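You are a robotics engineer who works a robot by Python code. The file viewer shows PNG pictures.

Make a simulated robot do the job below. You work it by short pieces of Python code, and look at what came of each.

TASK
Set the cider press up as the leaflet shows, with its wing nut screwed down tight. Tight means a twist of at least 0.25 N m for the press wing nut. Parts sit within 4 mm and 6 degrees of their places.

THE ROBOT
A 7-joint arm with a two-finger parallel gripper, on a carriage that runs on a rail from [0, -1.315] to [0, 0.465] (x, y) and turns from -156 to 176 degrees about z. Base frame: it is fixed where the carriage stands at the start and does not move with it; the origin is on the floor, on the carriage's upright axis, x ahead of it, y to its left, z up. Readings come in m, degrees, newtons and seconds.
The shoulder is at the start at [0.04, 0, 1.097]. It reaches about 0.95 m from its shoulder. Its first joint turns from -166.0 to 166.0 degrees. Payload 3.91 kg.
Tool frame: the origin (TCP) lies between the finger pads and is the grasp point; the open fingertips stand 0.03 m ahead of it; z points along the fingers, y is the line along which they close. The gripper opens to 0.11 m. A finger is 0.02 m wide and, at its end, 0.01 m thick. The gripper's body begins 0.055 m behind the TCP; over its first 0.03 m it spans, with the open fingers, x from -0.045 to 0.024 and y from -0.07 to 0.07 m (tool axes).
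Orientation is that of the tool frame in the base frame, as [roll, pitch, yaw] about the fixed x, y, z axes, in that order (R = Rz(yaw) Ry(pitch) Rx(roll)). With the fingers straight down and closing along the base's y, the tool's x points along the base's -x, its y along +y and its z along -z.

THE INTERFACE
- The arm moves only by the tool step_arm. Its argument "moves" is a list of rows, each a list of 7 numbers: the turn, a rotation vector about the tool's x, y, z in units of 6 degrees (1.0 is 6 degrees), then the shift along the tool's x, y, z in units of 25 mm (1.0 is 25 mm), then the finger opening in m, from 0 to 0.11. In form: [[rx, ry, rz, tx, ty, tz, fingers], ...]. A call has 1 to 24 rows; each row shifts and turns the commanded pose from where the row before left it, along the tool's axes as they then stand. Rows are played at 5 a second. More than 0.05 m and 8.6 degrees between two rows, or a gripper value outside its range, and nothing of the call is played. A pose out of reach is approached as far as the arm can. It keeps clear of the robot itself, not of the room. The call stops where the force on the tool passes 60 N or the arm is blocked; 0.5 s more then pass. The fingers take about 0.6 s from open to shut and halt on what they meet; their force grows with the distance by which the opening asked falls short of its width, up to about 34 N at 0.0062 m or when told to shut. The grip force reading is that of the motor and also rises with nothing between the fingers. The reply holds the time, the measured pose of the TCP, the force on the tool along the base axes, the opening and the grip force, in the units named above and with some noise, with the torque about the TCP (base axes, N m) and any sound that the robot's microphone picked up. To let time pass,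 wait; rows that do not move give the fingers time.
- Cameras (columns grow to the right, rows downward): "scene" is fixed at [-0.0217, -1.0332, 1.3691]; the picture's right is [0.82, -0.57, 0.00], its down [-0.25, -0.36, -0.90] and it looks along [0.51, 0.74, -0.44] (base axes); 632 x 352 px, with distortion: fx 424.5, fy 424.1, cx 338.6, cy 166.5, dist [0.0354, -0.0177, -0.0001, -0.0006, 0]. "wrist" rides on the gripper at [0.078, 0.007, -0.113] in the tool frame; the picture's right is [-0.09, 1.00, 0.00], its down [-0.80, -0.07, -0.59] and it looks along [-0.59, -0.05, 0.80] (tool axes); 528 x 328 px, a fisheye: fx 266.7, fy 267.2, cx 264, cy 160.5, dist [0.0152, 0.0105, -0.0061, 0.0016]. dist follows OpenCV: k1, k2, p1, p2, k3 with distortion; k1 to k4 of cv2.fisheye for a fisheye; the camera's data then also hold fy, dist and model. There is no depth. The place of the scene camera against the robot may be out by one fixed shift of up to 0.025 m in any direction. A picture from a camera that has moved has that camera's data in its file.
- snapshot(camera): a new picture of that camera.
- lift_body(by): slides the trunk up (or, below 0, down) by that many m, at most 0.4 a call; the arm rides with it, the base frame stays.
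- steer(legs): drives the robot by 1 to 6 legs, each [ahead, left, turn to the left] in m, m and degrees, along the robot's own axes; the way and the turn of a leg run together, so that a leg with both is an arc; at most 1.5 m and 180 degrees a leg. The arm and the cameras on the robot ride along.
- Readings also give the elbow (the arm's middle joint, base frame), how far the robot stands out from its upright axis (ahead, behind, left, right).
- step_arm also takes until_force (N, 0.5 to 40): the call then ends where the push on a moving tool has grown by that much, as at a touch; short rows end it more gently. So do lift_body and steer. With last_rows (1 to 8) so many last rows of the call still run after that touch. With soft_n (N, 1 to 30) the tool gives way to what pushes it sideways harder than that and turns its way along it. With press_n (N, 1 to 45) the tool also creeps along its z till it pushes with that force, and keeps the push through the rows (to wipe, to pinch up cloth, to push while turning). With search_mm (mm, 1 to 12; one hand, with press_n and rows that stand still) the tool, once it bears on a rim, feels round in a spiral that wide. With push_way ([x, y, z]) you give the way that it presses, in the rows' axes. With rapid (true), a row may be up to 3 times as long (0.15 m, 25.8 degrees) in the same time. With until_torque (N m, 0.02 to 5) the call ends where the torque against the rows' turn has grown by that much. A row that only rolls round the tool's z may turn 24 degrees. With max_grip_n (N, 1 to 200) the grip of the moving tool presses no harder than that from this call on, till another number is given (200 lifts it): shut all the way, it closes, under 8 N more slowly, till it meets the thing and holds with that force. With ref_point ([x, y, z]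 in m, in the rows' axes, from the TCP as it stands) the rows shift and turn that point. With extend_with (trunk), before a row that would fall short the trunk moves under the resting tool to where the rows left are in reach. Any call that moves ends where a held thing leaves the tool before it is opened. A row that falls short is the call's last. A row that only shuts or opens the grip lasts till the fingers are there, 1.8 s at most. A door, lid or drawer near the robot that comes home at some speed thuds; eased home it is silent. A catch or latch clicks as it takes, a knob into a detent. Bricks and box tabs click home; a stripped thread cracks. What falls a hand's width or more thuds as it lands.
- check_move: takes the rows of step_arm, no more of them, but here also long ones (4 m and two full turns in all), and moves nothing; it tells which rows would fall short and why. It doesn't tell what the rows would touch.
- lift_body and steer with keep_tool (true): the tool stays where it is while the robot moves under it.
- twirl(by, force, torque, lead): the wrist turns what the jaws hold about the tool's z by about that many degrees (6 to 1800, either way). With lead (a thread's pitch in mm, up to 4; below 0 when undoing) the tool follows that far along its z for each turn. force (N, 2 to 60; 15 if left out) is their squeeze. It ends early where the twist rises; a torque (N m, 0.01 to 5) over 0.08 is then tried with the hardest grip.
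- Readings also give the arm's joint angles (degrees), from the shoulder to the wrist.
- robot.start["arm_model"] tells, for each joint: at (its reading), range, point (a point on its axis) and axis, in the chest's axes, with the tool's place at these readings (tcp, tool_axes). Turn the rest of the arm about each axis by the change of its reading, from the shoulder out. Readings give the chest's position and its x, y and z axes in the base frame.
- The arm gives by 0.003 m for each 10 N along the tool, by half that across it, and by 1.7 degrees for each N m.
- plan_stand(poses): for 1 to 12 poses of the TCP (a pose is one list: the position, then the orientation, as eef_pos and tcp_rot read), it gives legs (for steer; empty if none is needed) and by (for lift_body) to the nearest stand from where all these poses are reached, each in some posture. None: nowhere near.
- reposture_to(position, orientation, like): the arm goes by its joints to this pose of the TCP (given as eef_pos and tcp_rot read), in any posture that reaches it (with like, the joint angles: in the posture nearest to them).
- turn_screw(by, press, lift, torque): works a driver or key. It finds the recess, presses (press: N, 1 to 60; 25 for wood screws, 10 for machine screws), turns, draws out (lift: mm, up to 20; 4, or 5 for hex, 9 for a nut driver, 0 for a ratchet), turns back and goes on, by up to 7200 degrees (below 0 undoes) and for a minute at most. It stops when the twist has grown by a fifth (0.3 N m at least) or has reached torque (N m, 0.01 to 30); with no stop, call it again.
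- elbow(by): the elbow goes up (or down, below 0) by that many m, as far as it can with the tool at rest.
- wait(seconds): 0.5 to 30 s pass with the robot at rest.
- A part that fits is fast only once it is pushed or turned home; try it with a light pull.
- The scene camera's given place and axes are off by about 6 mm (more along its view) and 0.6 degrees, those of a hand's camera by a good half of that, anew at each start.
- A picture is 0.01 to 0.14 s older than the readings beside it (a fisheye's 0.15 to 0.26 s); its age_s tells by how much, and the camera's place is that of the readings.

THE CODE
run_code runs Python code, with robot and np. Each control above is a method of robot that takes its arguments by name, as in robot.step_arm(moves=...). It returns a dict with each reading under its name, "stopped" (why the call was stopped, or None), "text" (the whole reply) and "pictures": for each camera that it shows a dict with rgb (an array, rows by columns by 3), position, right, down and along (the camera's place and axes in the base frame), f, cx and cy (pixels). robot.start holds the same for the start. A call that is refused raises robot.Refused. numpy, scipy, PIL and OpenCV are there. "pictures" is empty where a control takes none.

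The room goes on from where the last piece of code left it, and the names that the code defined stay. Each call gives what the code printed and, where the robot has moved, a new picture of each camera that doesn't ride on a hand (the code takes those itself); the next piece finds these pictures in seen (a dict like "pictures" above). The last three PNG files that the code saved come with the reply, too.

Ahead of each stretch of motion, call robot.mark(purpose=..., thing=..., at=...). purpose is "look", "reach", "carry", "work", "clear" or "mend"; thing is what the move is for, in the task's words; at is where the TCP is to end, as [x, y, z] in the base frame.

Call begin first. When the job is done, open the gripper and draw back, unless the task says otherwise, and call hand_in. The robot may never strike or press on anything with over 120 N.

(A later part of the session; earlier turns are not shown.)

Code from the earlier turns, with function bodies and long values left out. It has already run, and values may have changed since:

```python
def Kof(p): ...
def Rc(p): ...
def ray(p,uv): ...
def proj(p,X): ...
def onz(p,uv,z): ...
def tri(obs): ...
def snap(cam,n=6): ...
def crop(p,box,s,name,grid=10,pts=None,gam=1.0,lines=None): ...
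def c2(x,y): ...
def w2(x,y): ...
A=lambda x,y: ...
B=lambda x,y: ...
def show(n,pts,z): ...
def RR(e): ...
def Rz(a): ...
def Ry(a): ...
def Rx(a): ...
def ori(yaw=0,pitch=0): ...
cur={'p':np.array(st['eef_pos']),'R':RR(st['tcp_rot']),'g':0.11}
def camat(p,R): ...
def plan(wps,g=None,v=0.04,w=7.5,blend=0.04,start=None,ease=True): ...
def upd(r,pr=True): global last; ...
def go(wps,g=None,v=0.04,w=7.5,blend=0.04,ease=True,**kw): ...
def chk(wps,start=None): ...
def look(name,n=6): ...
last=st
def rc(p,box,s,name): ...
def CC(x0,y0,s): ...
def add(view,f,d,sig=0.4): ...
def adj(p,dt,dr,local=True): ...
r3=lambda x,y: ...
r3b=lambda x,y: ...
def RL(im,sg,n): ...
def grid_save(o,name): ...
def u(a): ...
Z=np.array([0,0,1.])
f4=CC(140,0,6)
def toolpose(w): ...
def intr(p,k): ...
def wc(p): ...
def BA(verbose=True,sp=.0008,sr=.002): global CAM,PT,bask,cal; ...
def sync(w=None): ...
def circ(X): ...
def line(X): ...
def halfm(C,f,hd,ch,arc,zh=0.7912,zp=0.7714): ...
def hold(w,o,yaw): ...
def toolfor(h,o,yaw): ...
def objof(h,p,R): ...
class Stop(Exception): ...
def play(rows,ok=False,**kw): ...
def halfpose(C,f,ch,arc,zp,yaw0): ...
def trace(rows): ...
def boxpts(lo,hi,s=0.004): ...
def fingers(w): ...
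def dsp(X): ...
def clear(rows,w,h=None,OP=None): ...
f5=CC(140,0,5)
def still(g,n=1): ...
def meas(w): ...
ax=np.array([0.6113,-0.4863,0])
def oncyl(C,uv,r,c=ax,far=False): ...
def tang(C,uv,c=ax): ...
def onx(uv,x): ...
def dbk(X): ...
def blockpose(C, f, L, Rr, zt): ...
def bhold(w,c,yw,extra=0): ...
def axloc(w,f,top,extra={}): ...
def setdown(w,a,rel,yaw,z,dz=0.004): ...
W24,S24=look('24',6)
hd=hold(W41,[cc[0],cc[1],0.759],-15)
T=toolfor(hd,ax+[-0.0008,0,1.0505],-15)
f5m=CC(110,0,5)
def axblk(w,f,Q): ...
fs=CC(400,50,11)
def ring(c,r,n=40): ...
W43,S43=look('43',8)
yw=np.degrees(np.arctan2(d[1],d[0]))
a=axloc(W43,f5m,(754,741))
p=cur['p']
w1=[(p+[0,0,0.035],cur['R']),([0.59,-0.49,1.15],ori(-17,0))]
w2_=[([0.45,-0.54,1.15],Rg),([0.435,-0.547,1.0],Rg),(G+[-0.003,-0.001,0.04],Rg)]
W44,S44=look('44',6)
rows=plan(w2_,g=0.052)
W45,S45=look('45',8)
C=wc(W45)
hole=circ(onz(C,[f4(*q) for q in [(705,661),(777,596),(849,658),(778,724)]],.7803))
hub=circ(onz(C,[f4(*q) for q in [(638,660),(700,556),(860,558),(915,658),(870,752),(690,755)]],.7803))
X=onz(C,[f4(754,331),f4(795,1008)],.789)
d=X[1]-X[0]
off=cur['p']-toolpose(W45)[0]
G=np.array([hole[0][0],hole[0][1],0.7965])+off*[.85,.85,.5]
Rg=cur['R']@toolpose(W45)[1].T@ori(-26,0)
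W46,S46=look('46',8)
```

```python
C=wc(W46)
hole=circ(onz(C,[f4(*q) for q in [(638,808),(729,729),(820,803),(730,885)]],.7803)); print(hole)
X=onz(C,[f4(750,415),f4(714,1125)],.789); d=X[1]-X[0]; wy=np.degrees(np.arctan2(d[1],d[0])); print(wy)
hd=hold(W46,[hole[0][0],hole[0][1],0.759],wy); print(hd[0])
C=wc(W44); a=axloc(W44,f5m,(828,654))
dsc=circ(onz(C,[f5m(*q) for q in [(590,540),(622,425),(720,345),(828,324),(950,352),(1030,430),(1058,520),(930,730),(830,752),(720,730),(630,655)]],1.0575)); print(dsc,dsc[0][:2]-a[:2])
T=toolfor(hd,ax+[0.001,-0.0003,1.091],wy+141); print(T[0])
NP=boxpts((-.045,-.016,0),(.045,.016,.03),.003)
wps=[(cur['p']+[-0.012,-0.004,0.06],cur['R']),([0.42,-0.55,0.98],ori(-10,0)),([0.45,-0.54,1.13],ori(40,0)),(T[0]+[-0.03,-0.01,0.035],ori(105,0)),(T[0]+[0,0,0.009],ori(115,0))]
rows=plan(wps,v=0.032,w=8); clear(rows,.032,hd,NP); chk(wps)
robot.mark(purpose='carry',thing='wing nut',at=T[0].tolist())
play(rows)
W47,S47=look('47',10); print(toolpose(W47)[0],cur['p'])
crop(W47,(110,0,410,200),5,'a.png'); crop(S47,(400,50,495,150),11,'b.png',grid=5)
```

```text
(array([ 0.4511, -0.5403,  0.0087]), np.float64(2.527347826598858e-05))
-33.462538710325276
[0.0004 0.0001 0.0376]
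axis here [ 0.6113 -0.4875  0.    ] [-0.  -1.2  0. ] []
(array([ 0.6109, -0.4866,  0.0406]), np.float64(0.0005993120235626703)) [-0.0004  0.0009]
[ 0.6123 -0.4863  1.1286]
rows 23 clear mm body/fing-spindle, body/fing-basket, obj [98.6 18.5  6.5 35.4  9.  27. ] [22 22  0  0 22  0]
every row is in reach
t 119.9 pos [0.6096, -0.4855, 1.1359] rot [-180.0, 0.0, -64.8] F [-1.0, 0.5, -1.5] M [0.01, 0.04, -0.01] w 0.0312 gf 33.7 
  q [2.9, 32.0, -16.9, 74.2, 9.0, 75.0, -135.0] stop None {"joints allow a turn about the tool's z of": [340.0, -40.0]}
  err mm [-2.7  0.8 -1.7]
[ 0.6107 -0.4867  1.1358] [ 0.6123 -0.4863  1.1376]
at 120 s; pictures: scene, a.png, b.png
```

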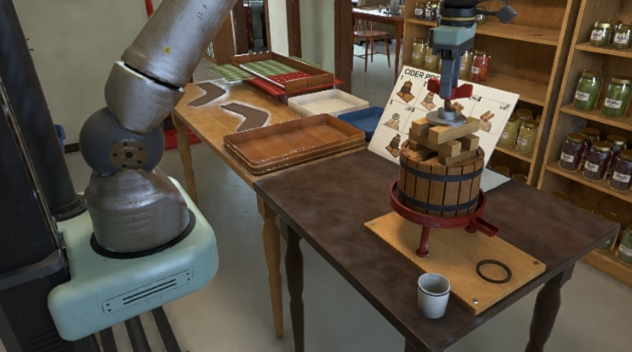

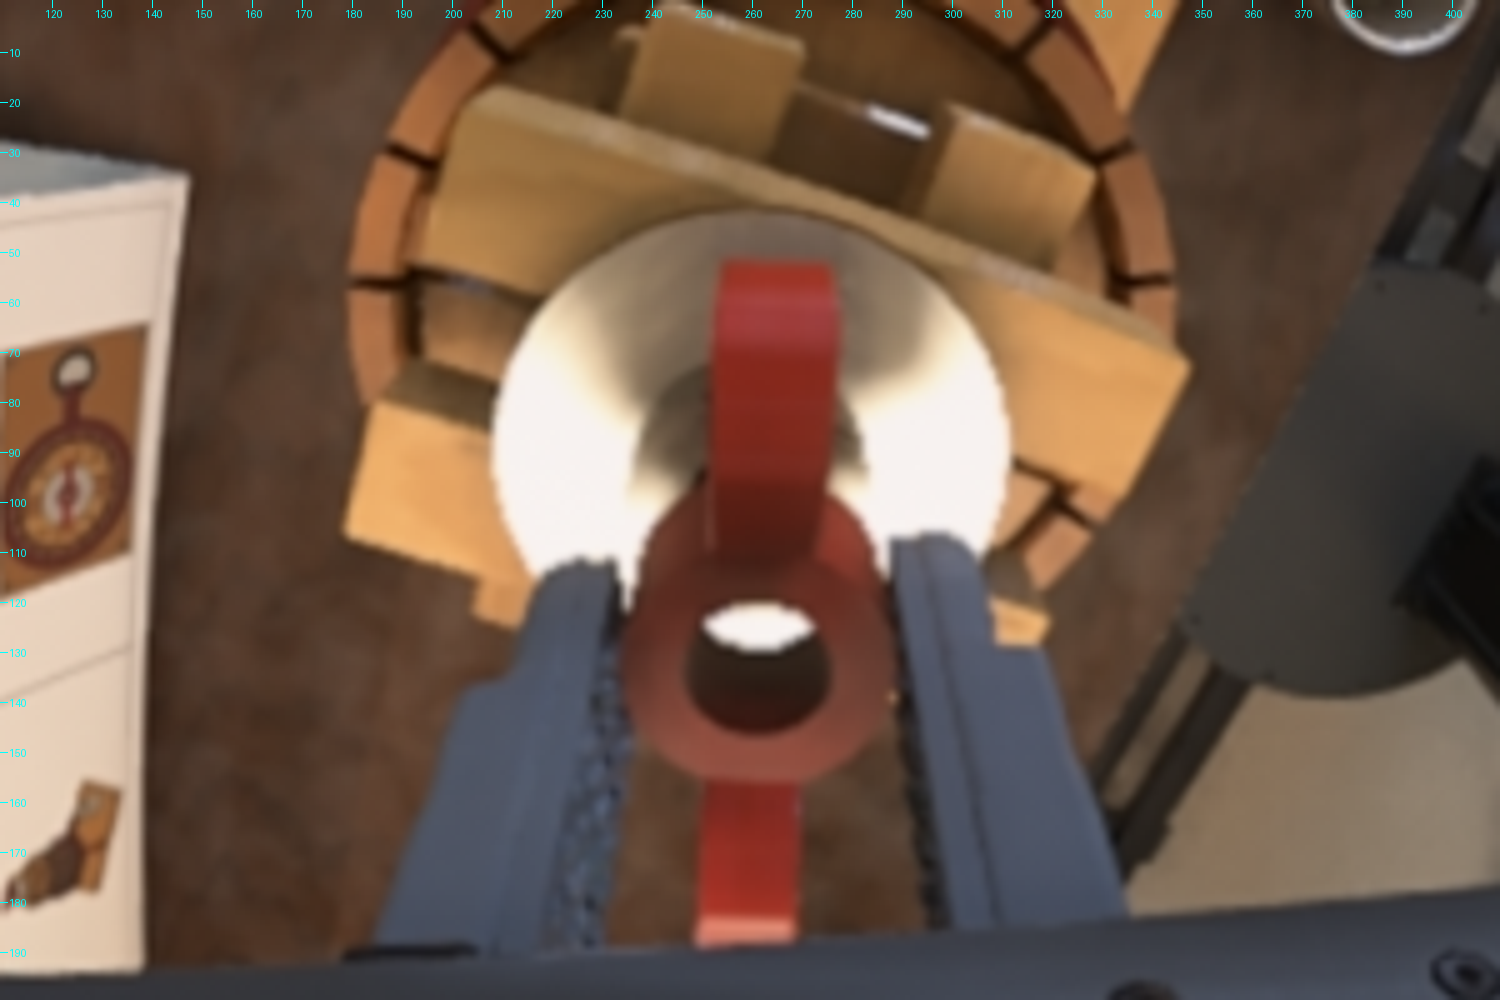

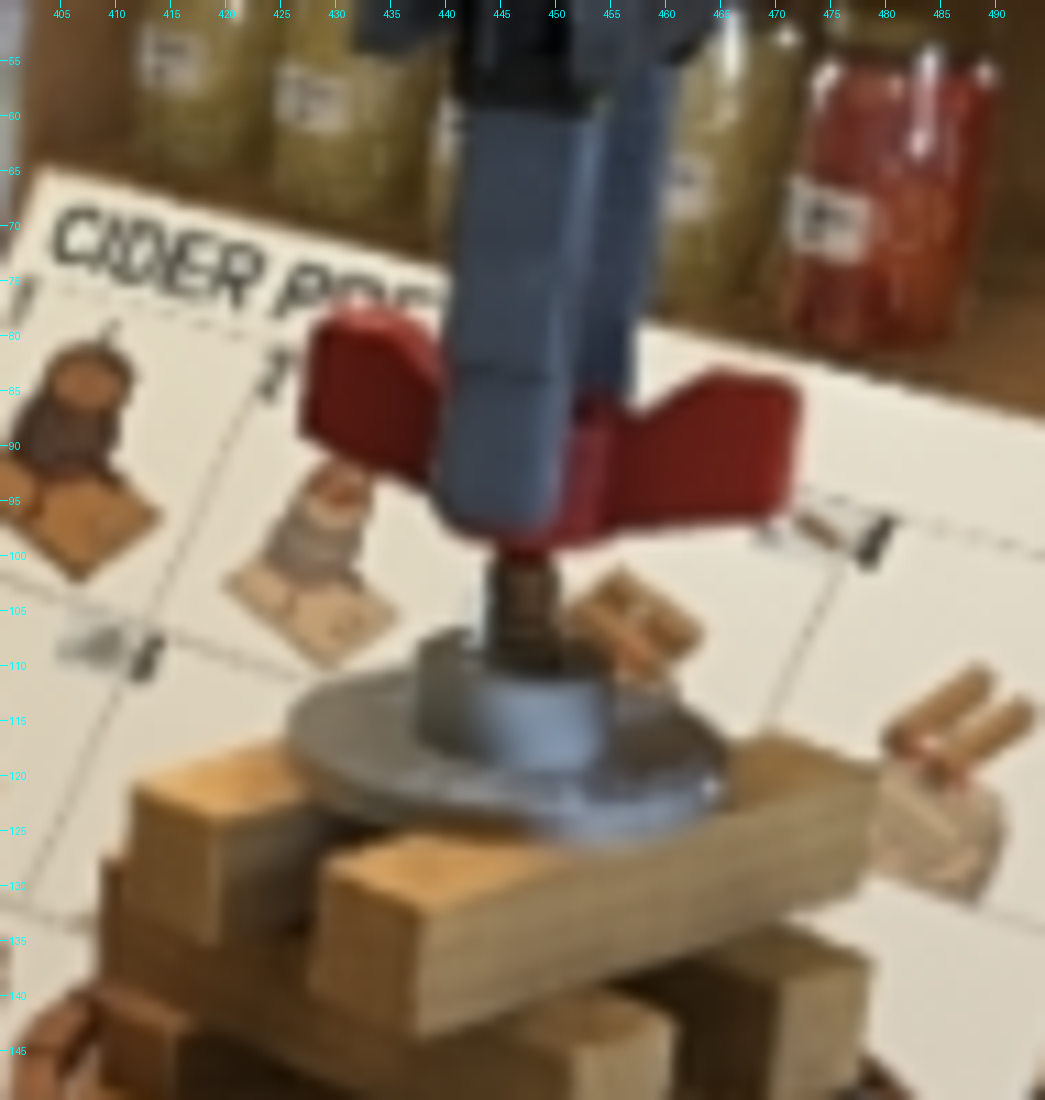

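```python
C=wc(W47)
dsc=circ(onz(C,[f5m(*q) for q in [(530,580),(492,450),(530,325),(620,245),(755,210),(890,245),(975,325),(1011,450),(985,550)]],1.0575)); print(dsc)
a=np.r_[dsc[0][:2]+[0.0004,-0.0007],0]
o,e=objof(hd,*toolpose(W47)); print(a,o,o-a,e)
print('scene',proj(CAM['S'],[*PT['top'][:2],o[2]+0.018]),fs((303+797)/2,418))
d=(a-o)*[1,1,0]
assert np.linalg.norm(d)<0.003
p=cur['p']+d*.8
robot.mark(purpose='carry',thing='wing nut',at=[p[0],p[1],1.12])
go([([p[0],p[1],1.134],cur['R']),([p[0],p[1],1.108],cur['R'])],v=0.003,blend=0.002,until_force=4,ok=True)
W48,S48=look('48',10); print(sync(W48))
crop(W48,(110,0,410,200),5,'a.png'); crop(S48,(400,50,495,150),11,'b.png',grid=5)
```

```text
(array([ 0.6126, -0.4872,  0.0405]), np.float64(0.0004885123288530246))
[ 0.613  -0.4879  0.    ] [ 0.6108 -0.4871  1.0982] [-0.0022  0.0008  1.0982] [ -0.0213   0.1796 107.5727]
scene [448.2902  88.1124] (449.5, 87.5)
t 121.4 pos [0.6104, -0.4873, 1.1289] rot [179.9, -0.1, -64.9] F [-4.5, -0.3, 0.2] M [-0.05, -0.07, -0.02] w 0.0312 gf 34.3 
  q [3.1, 32.4, -16.7, 74.9, 9.1, 73.9, -135.0] stop stopped in row 5: the force on the tool changed by as much as was asked; the commanded pose now lies on the row's line, as far along as the tool got {"joints allow a turn about the tool's z of": [340.0, -40.0], 'stopped in row 5': "the force on the tool changed by as much as was asked; the commanded pose now lies on the row's line, as far along as the tool got"}
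(array([ 0.6107, -0.4879,  1.1287]), array([179.9961,  -0.1844, -64.8349]))
at 121 s; pictures: scene, a.png, b.png
```

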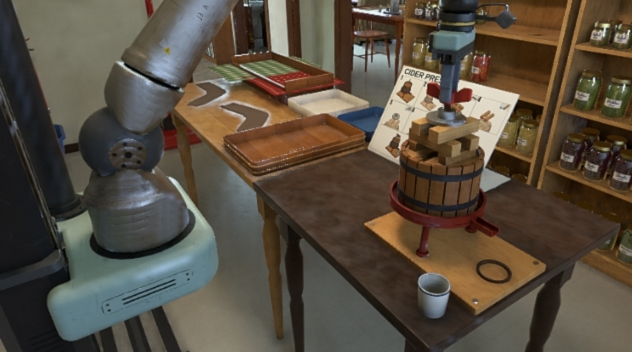

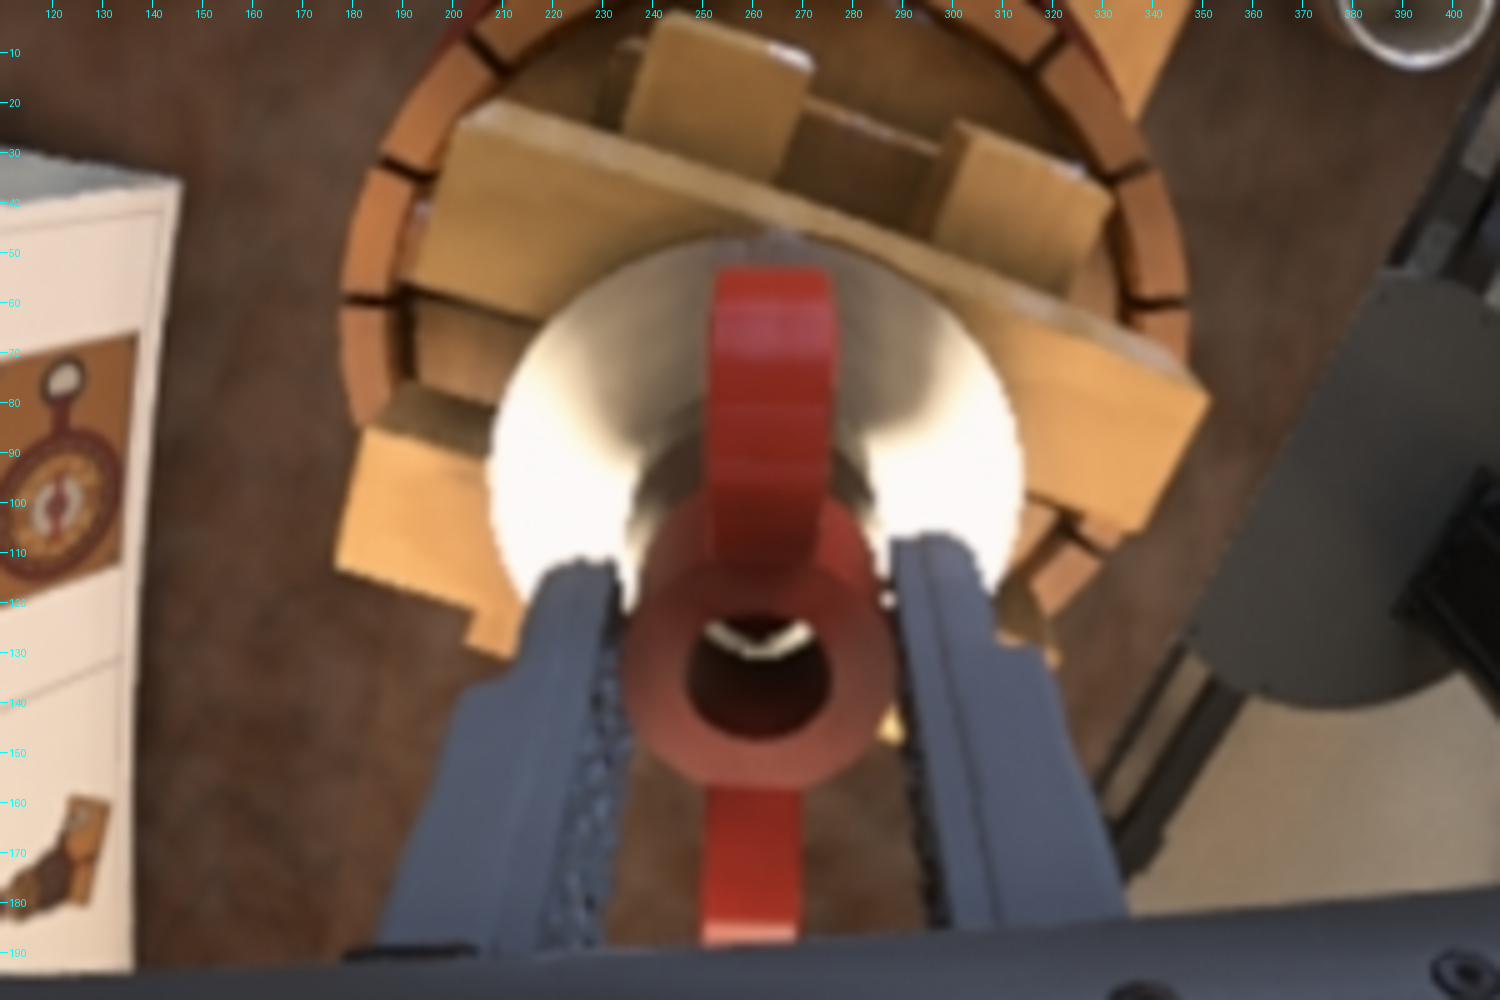

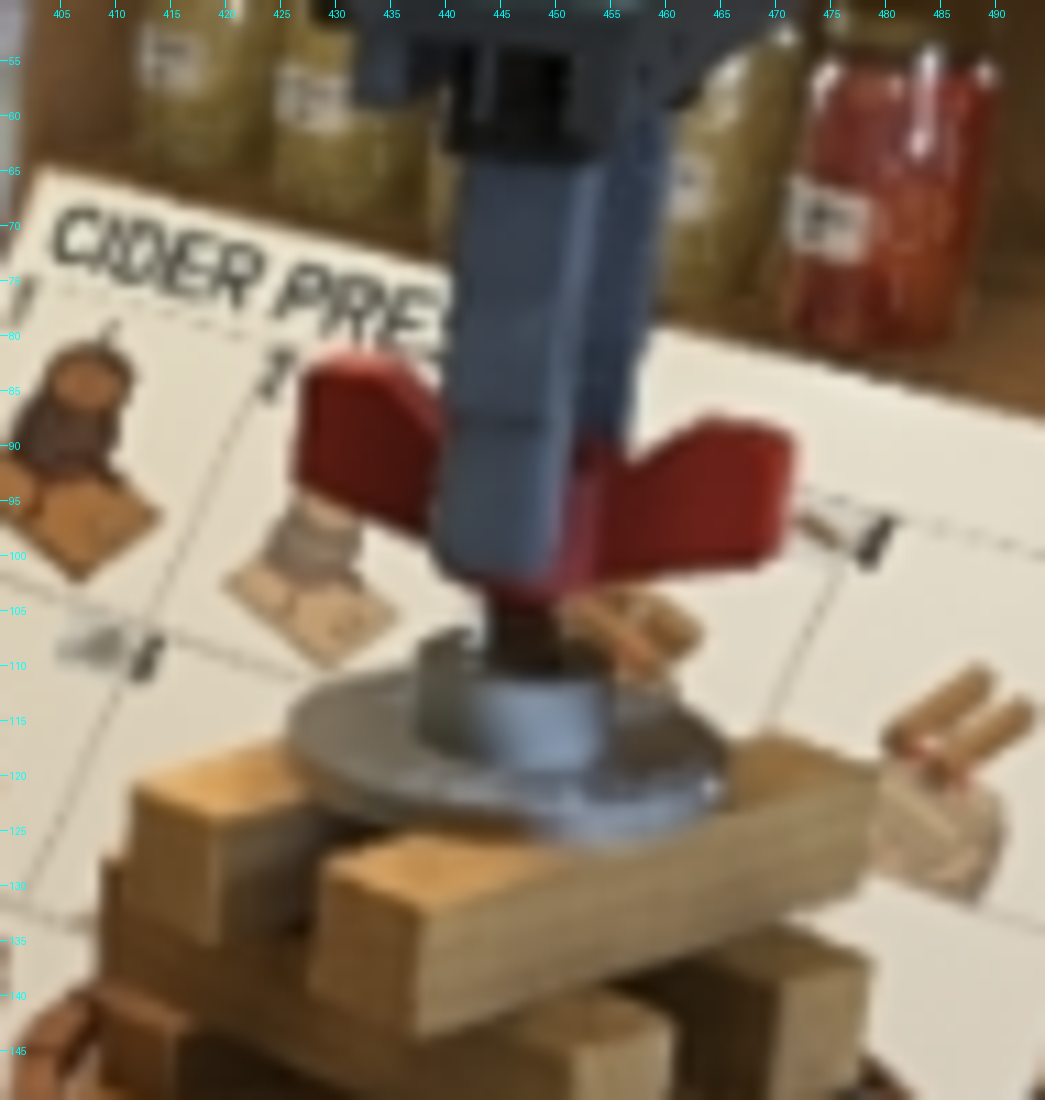

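```python
robot.mark(purpose='work',thing='wing nut',at=[0.6105,-0.4875,1.125])
sh=cur['R'].T@np.array([-0.0006,0,0])/.025
rows=[[0,0,1.0,*sh.tolist(),0.0]]+[[0,0,2,0,0,0,0.0]]+[[0,0,3,0,0,0,0.0]]*14
r=play(rows,ok=True,press_n=5,until_torque=0.3); print(r['text'])
W49,S49=look('49',10); print(sync(W49))
crop(W49,(110,0,410,200),5,'a.png'); crop(S49,(400,50,495,150),11,'b.png',grid=5)
```

```text
t 125.1 pos [0.6107, -0.4871, 1.1238] rot [180.0, -0.2, 25.3] F [-4.5, 1.0, 0.7] M [-0.04, 0.03, 0.03] w 0.0312 gf 33.8 
  q [-21.4, 46.1, -64.1, 75.2, 40.9, 82.7, 114.8] stop None {"joints allow a turn about the tool's z of": [70.0, -320.0]}
time: 125.1
eef_pos: [0.6107, -0.4871, 1.1238]
tcp_rot: [180.0, -0.2, 25.3]
contact_force: [-4.5, 1.0, 0.7]
moment: [-0.04, 0.03, 0.03]
gripper_width: 0.0312
grasp_force: 33.8
joint angles: [-21.4, 46.1, -64.1, 75.2, 40.9, 82.7, 114.8]
elbow: [0.319, -0.2742, 1.3476]
joints allow a turn about the tool's z of: [70.0, -320.0]
trunk travel left (down, up): [-0.54, 0.05]
robot x, y, heading: [0.0038, -0.3485, 0.2]
stands out: [0.709, 0.209, 1.022, 1.178]
chest position: [-0.0013, -0.3478, 1.0941]
chest axes: [[1.0, 0.0, 0.0004], [0.0, 1.0, -0.0001], [-0.0004, 0.0001, 1.0]]
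(array([ 0.6118, -0.4874,  1.1257]), array([179.9469,  -0.0414,  25.2639]))
at 125 s; pictures: scene, a.png, b.png
```

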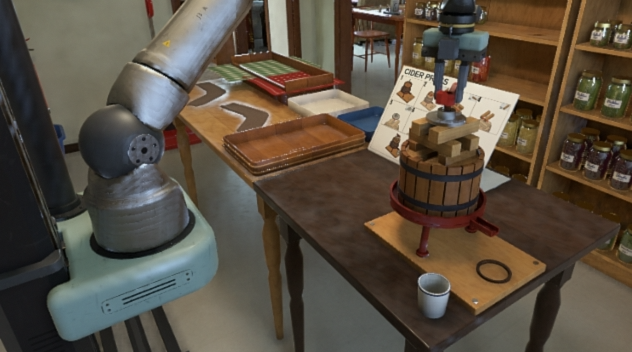

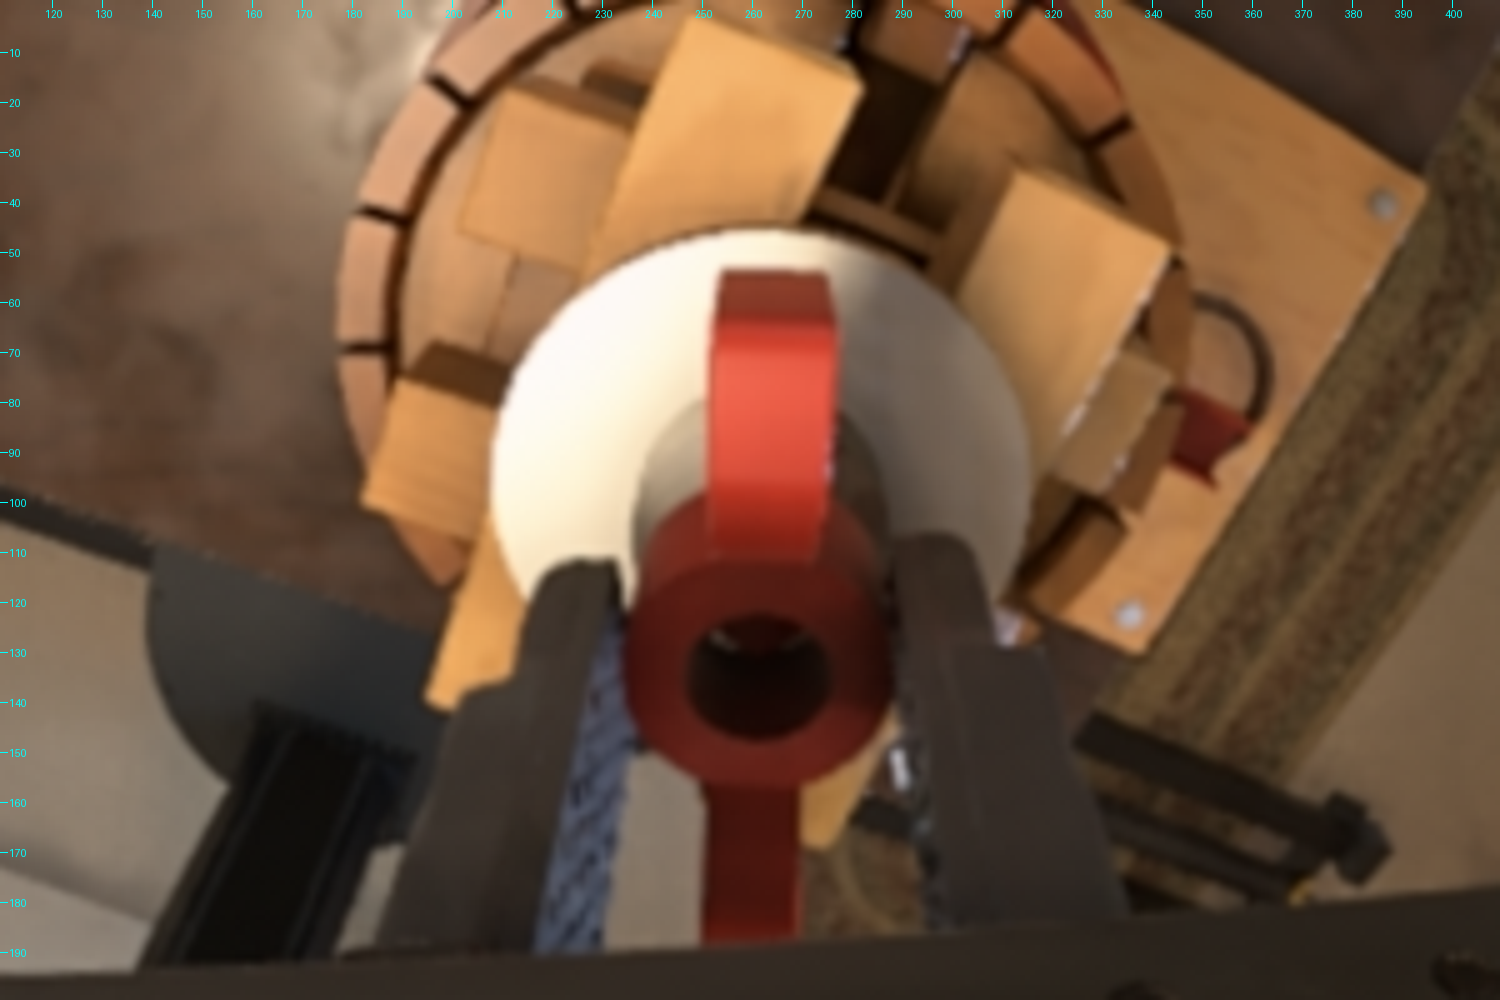

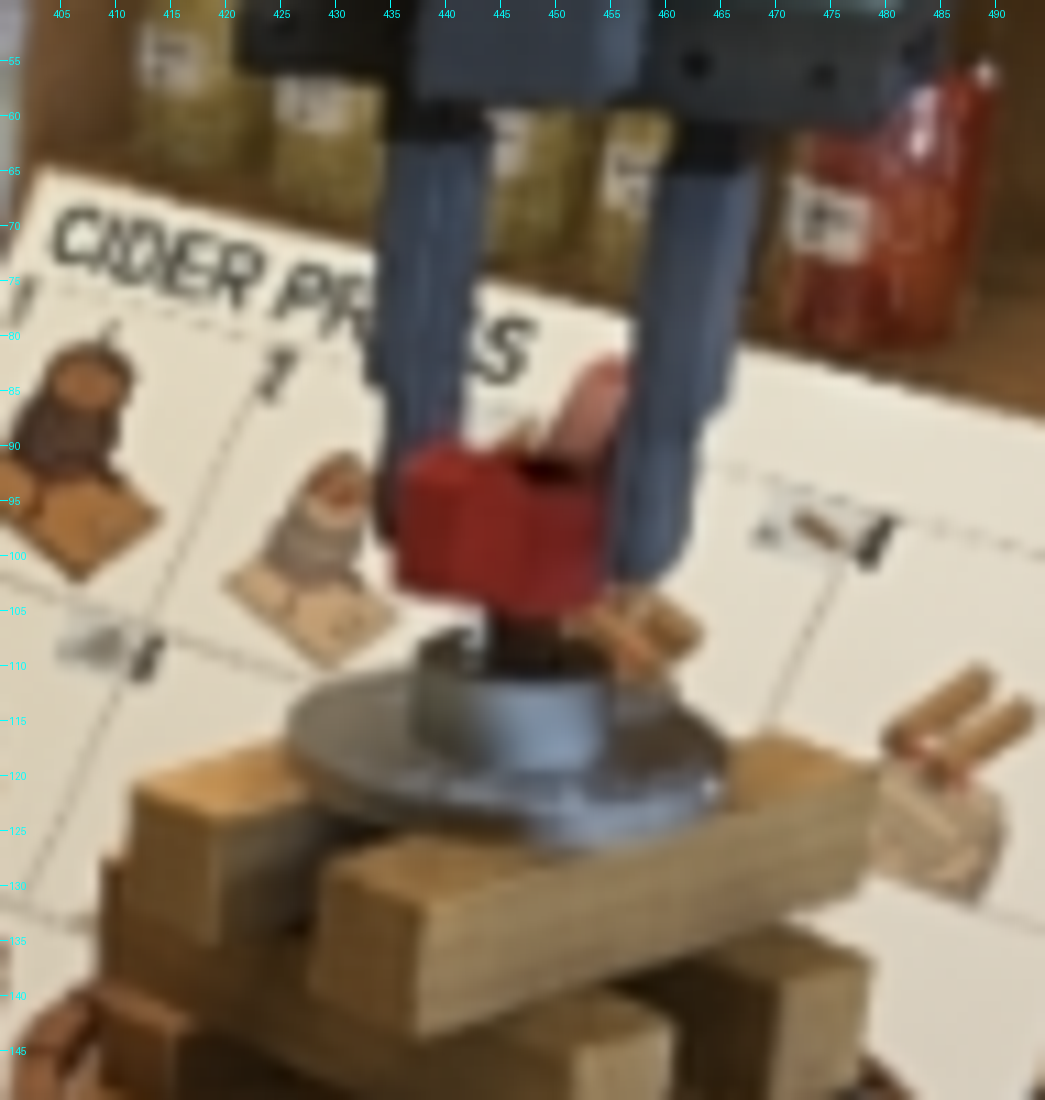

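```python
robot.mark(purpose='work',thing='wing nut',at=[0.6105,-0.4872,1.126])
sh=cur['R'].T@np.array([-0.0007,0.0001,0.002])/.025
r=play([[0,0,0,*sh.tolist(),0.0]]+still(0.0,3),ok=True)
```

```text
t 125.9 pos [0.6107, -0.487, 1.1238] rot [180.0, -0.2, 25.3] F [-3.2, -0.6, -3.8] M [-0.02, -0.02, 0.05] w 0.0312 gf 33.9 
  q [-21.5, 46.0, -64.2, 75.3, 40.8, 82.7, 114.8] stop None {'mean force': [-2.55, -0.85, -3.32], "joints allow a turn about the tool's z of": [70.0, -320.0]}
  err mm [ 0.2  0.1 -3. ]
at 126 s; pictures: scene
```

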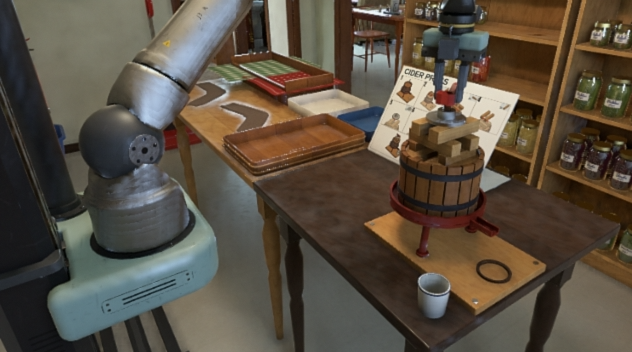

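```python
def turnrows(deg,g,step=22.5):
    n=int(np.ceil(abs(deg)/step))+1; wt=np.ones(n); wt[0]=wt[-1]=.5
    return [[0,0,float(deg*w/wt.sum()/6),0,0,0,g] for w in wt]
robot.mark(purpose='work',thing='wing nut',at=[0.6107,-0.4872,1.11])
play(still(.106)+turnrows(-262.5,.106))
W50,S50=look('50',8); print(toolpose(W50)[0],cur['p'])
crop(W50,(110,0,410,200),5,'a.png'); crop(S50,(400,50,495,150),11,'b.png',grid=5)
```

```text
t 129.7 pos [0.612, -0.4854, 1.1252] rot [179.9, -0.3, -72.2] F [-0.1, -0.5, 0.6] M [0.01, 0.03, -0.03] w 0.1064 gf 0.1 
  q [7.5, 31.9, -9.6, 75.1, 5.0, 73.2, -124.9] stop None {"joints allow a turn about the tool's z of": [330.0, -50.0]}
  err mm [ 1.5  1.7 -1.6]
[ 0.6115 -0.4879  1.1252] [ 0.6105 -0.4871  1.1268]
at 130 s; pictures: scene, a.png, b.png
```

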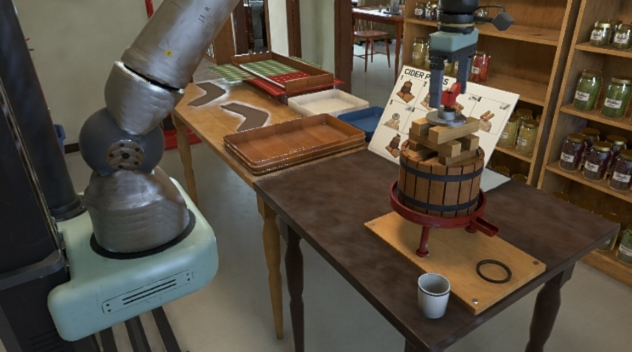

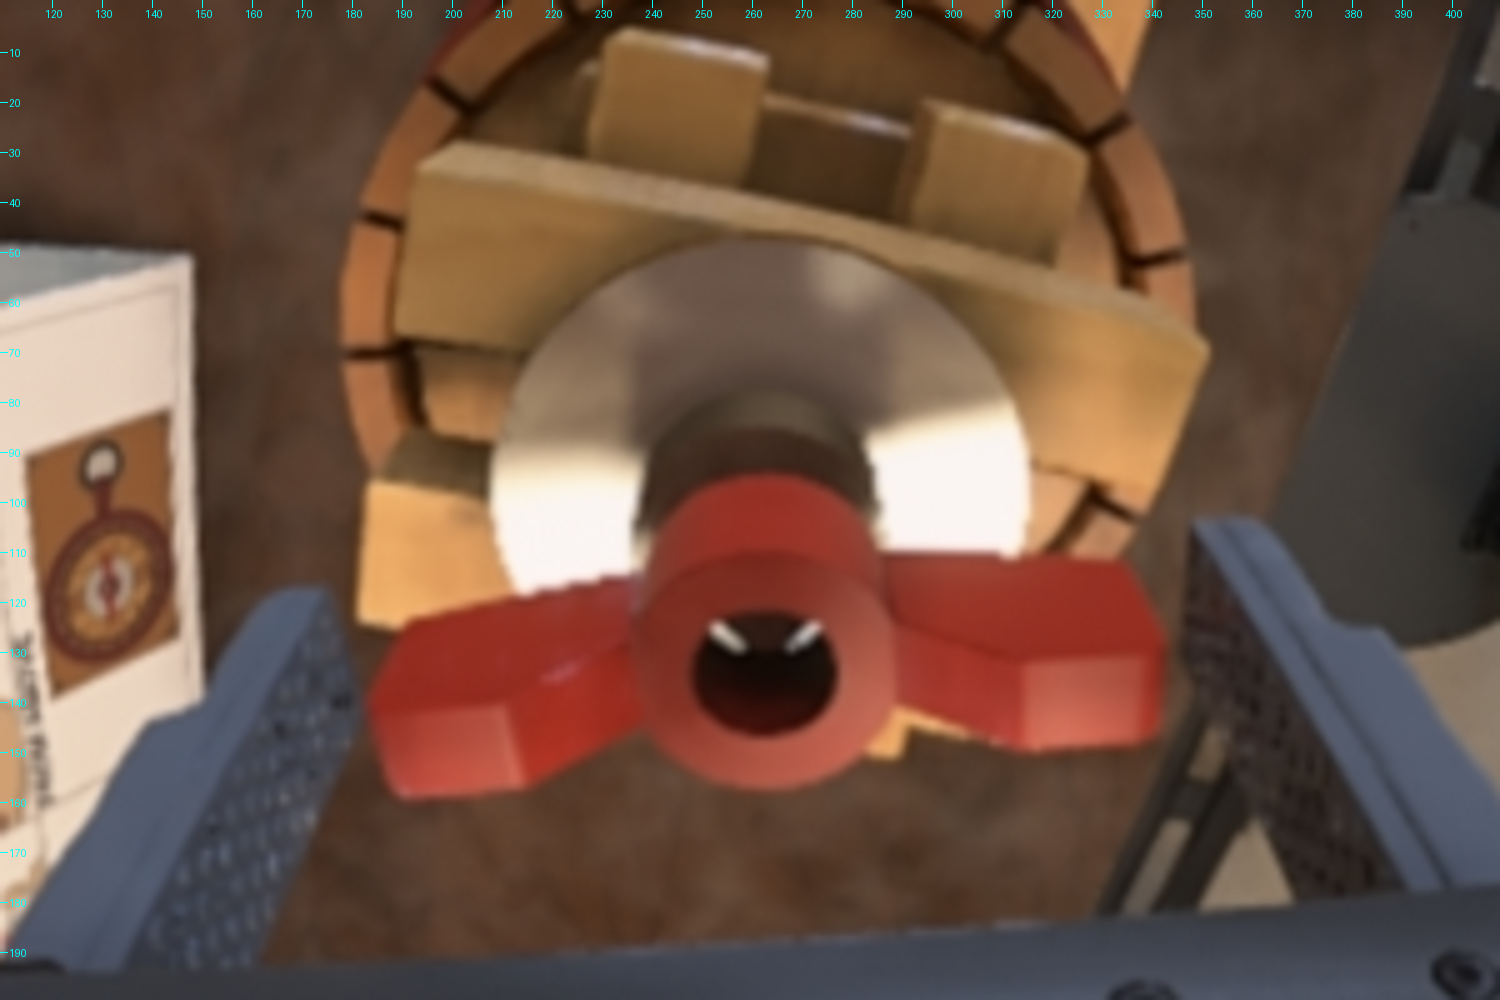

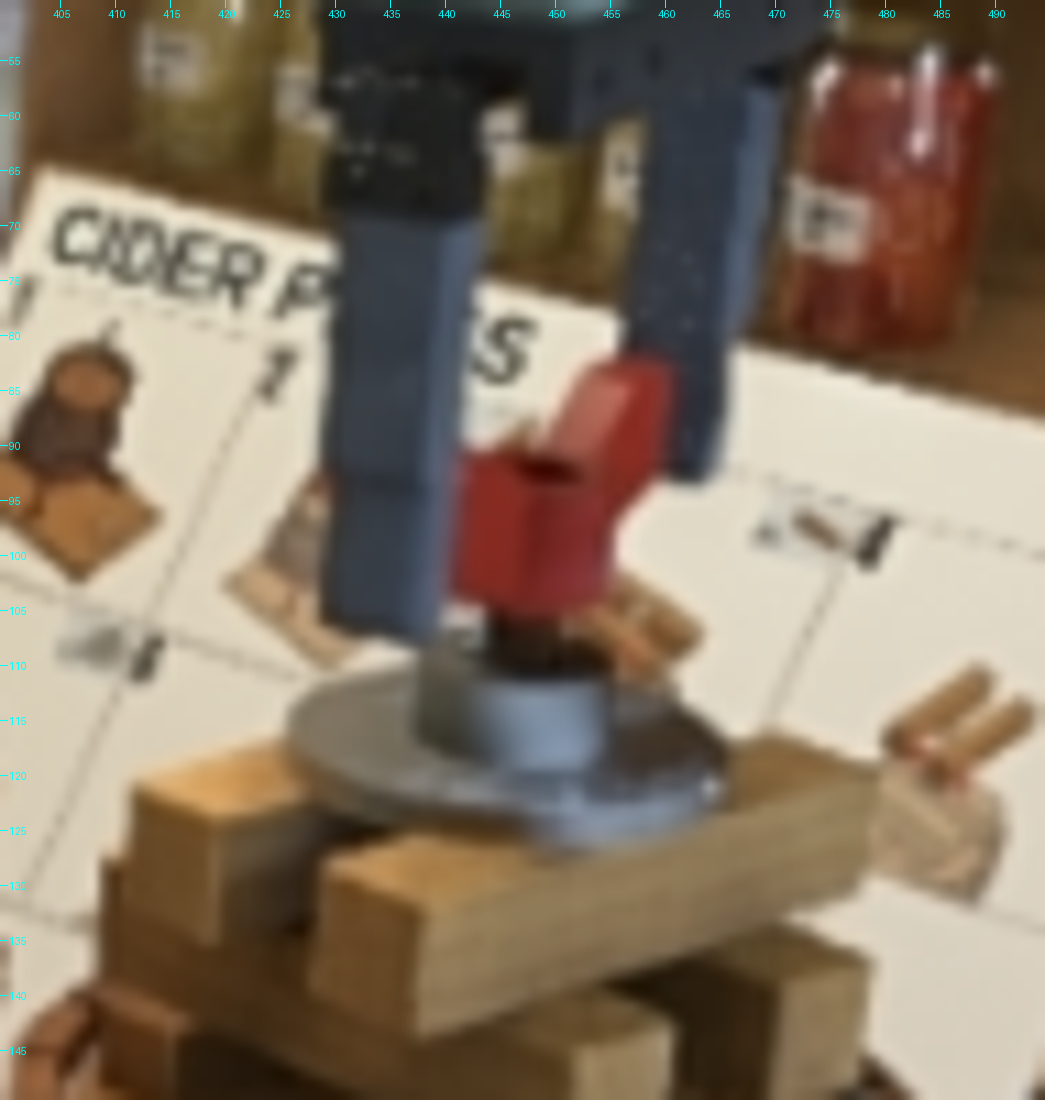

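```python
play([[0,0,0,0,0.0005/.025,0.0005/.025,0.0]]+still(0.0))
r=play(turnrows(270,0.0,20),ok=True,press_n=2,until_torque=0.3)
W51,S51=look('51',8); print(sync(W51))
crop(W51,(110,0,410,200),5,'a.png'); crop(S51,(400,50,495,150),11,'b.png',grid=5)
```

```text
t 130.7 pos [0.6102, -0.4856, 1.125] rot [179.8, -0.3, -72.2] F [-0.4, -0.5, 0.1] M [-0.01, 0.02, -0.01] w 0.0895 gf 33.4 
  q [7.5, 31.9, -9.6, 75.2, 4.9, 73.3, -125.0] stop None {"joints allow a turn about the tool's z of": [330.0, -50.0]}
  err mm [ 0.1  1.7 -1.3]
t 134.2 pos [0.6094, -0.4874, 1.122] rot [179.9, -0.3, 17.4] F [0.4, -0.1, 1.5] M [0.01, 0.0, 0.04] w 0.0895 gf 34.0 
  q [-19.8, 43.6, -59.2, 75.7, 37.0, 80.3, 124.9] stop None {"joints allow a turn about the tool's z of": [60.0, -330.0]}
(array([ 0.6129, -0.4885,  1.1218]), array([179.7571,  -0.2914,  17.3563]))
at 134 s; pictures: scene, a.png, b.png
```

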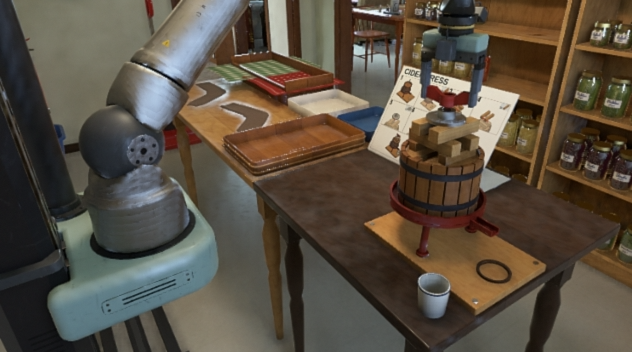

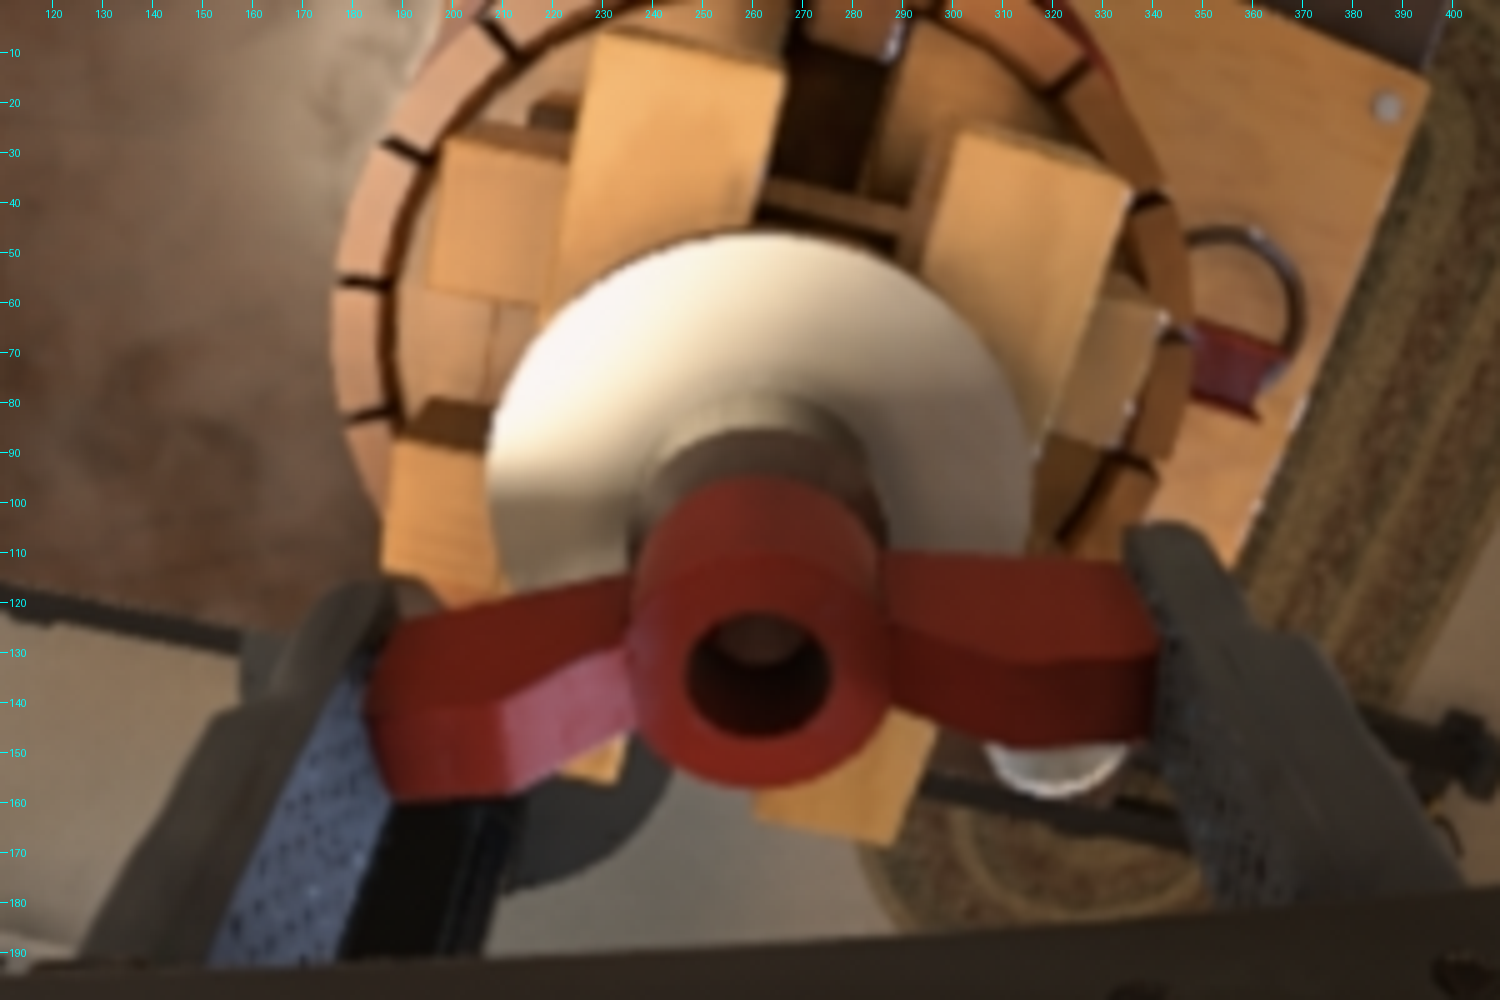

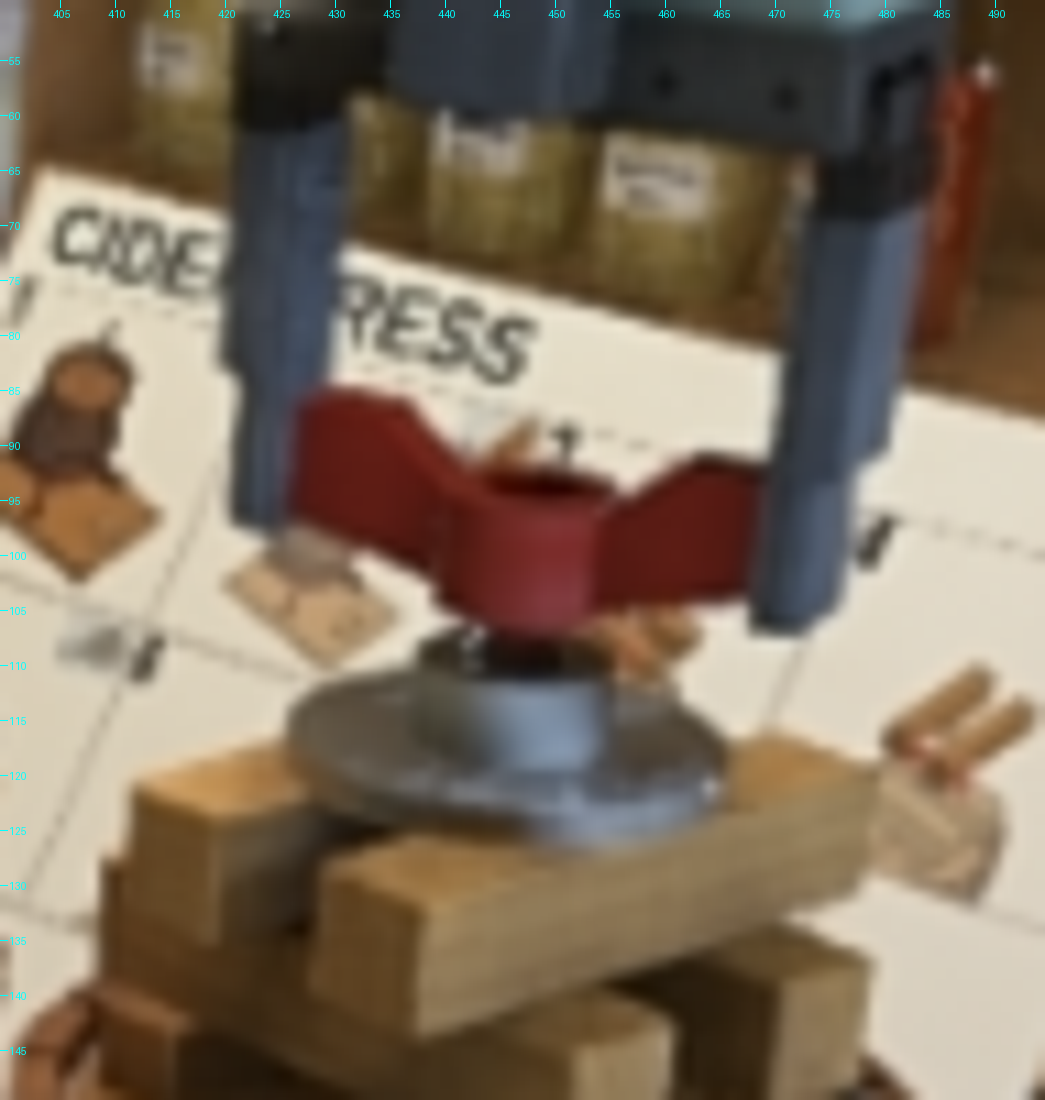

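```python
def stroke(tq=0.3):
    play(still(.106)+turnrows(-270,.106)+still(.106)+still(0.0))
    w=last['gripper_width']; assert abs(w-.0895)<.002 or abs(w-.0312)<.002
    assert np.linalg.norm(last['contact_force'])<15
    return play(turnrows(270,0.0,20),ok=True,press_n=2,until_torque=tq)
robot.mark(purpose='work',thing='wing nut',at=[0.6107,-0.4872,1.111])
for i in range(2):
    r=stroke()
    if r['stopped']: break
W52,S52=look('52',8); print(sync(W52))
crop(W52,(110,0,410,200),5,'a.png'); crop(S52,(400,50,495,150),11,'b.png',grid=5)
```

```text
t 138.7 pos [0.6096, -0.4875, 1.1216] rot [179.9, -0.1, -72.1] F [-0.2, 0.2, 0.5] M [0.02, -0.02, 0.0] w 0.0312 gf 34.9 
  q [11.4, 31.8, -3.6, 75.6, 1.9, 72.6, -122.9] stop None {'mean force': [-0.09, -0.11, 0.27], "joints allow a turn about the tool's z of": [330.0, -60.0]}
  err mm [-1.5  0.4 -0.3]
t 142.2 pos [0.6115, -0.487, 1.1189] rot [-180.0, 0.1, 17.4] F [0.7, -0.4, 2.2] M [0.0, 0.05, 0.04] w 0.0312 gf 33.8 
  q [-17.7, 41.9, -54.4, 75.8, 33.6, 78.8, 126.8] stop None {"joints allow a turn about the tool's z of": [60.0, -330.0]}
t 146.7 pos [0.6114, -0.4871, 1.1186] rot [179.9, 0.0, -72.4] F [0.7, -0.1, 0.6] M [-0.01, 0.01, 0.0] w 0.0895 gf 33.9 
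  q [14.8, 31.9, 1.5, 75.9, -1.0, 72.2, -120.7] stop None {'mean force': [-0.26, -0.25, 0.1], "joints allow a turn about the tool's z of": [330.0, -60.0]}
  err mm [-0.1 -0.1 -0.3]
t 150.2 pos [0.6106, -0.4868, 1.1157] rot [179.9, -0.1, 17.5] F [0.3, -0.3, 2.9] M [0.02, -0.01, -0.06] w 0.0895 gf 33.9 
  q [-16.0, 40.4, -50.3, 76.3, 30.8, 77.0, 128.3] stop None {"joints allow a turn about the tool's z of": [50.0, -330.0]}
(array([ 0.6122, -0.4871,  1.1148]), array([179.8704,  -0.1147,  17.6271]))
at 150 s; pictures: scene, a.png, b.png
```

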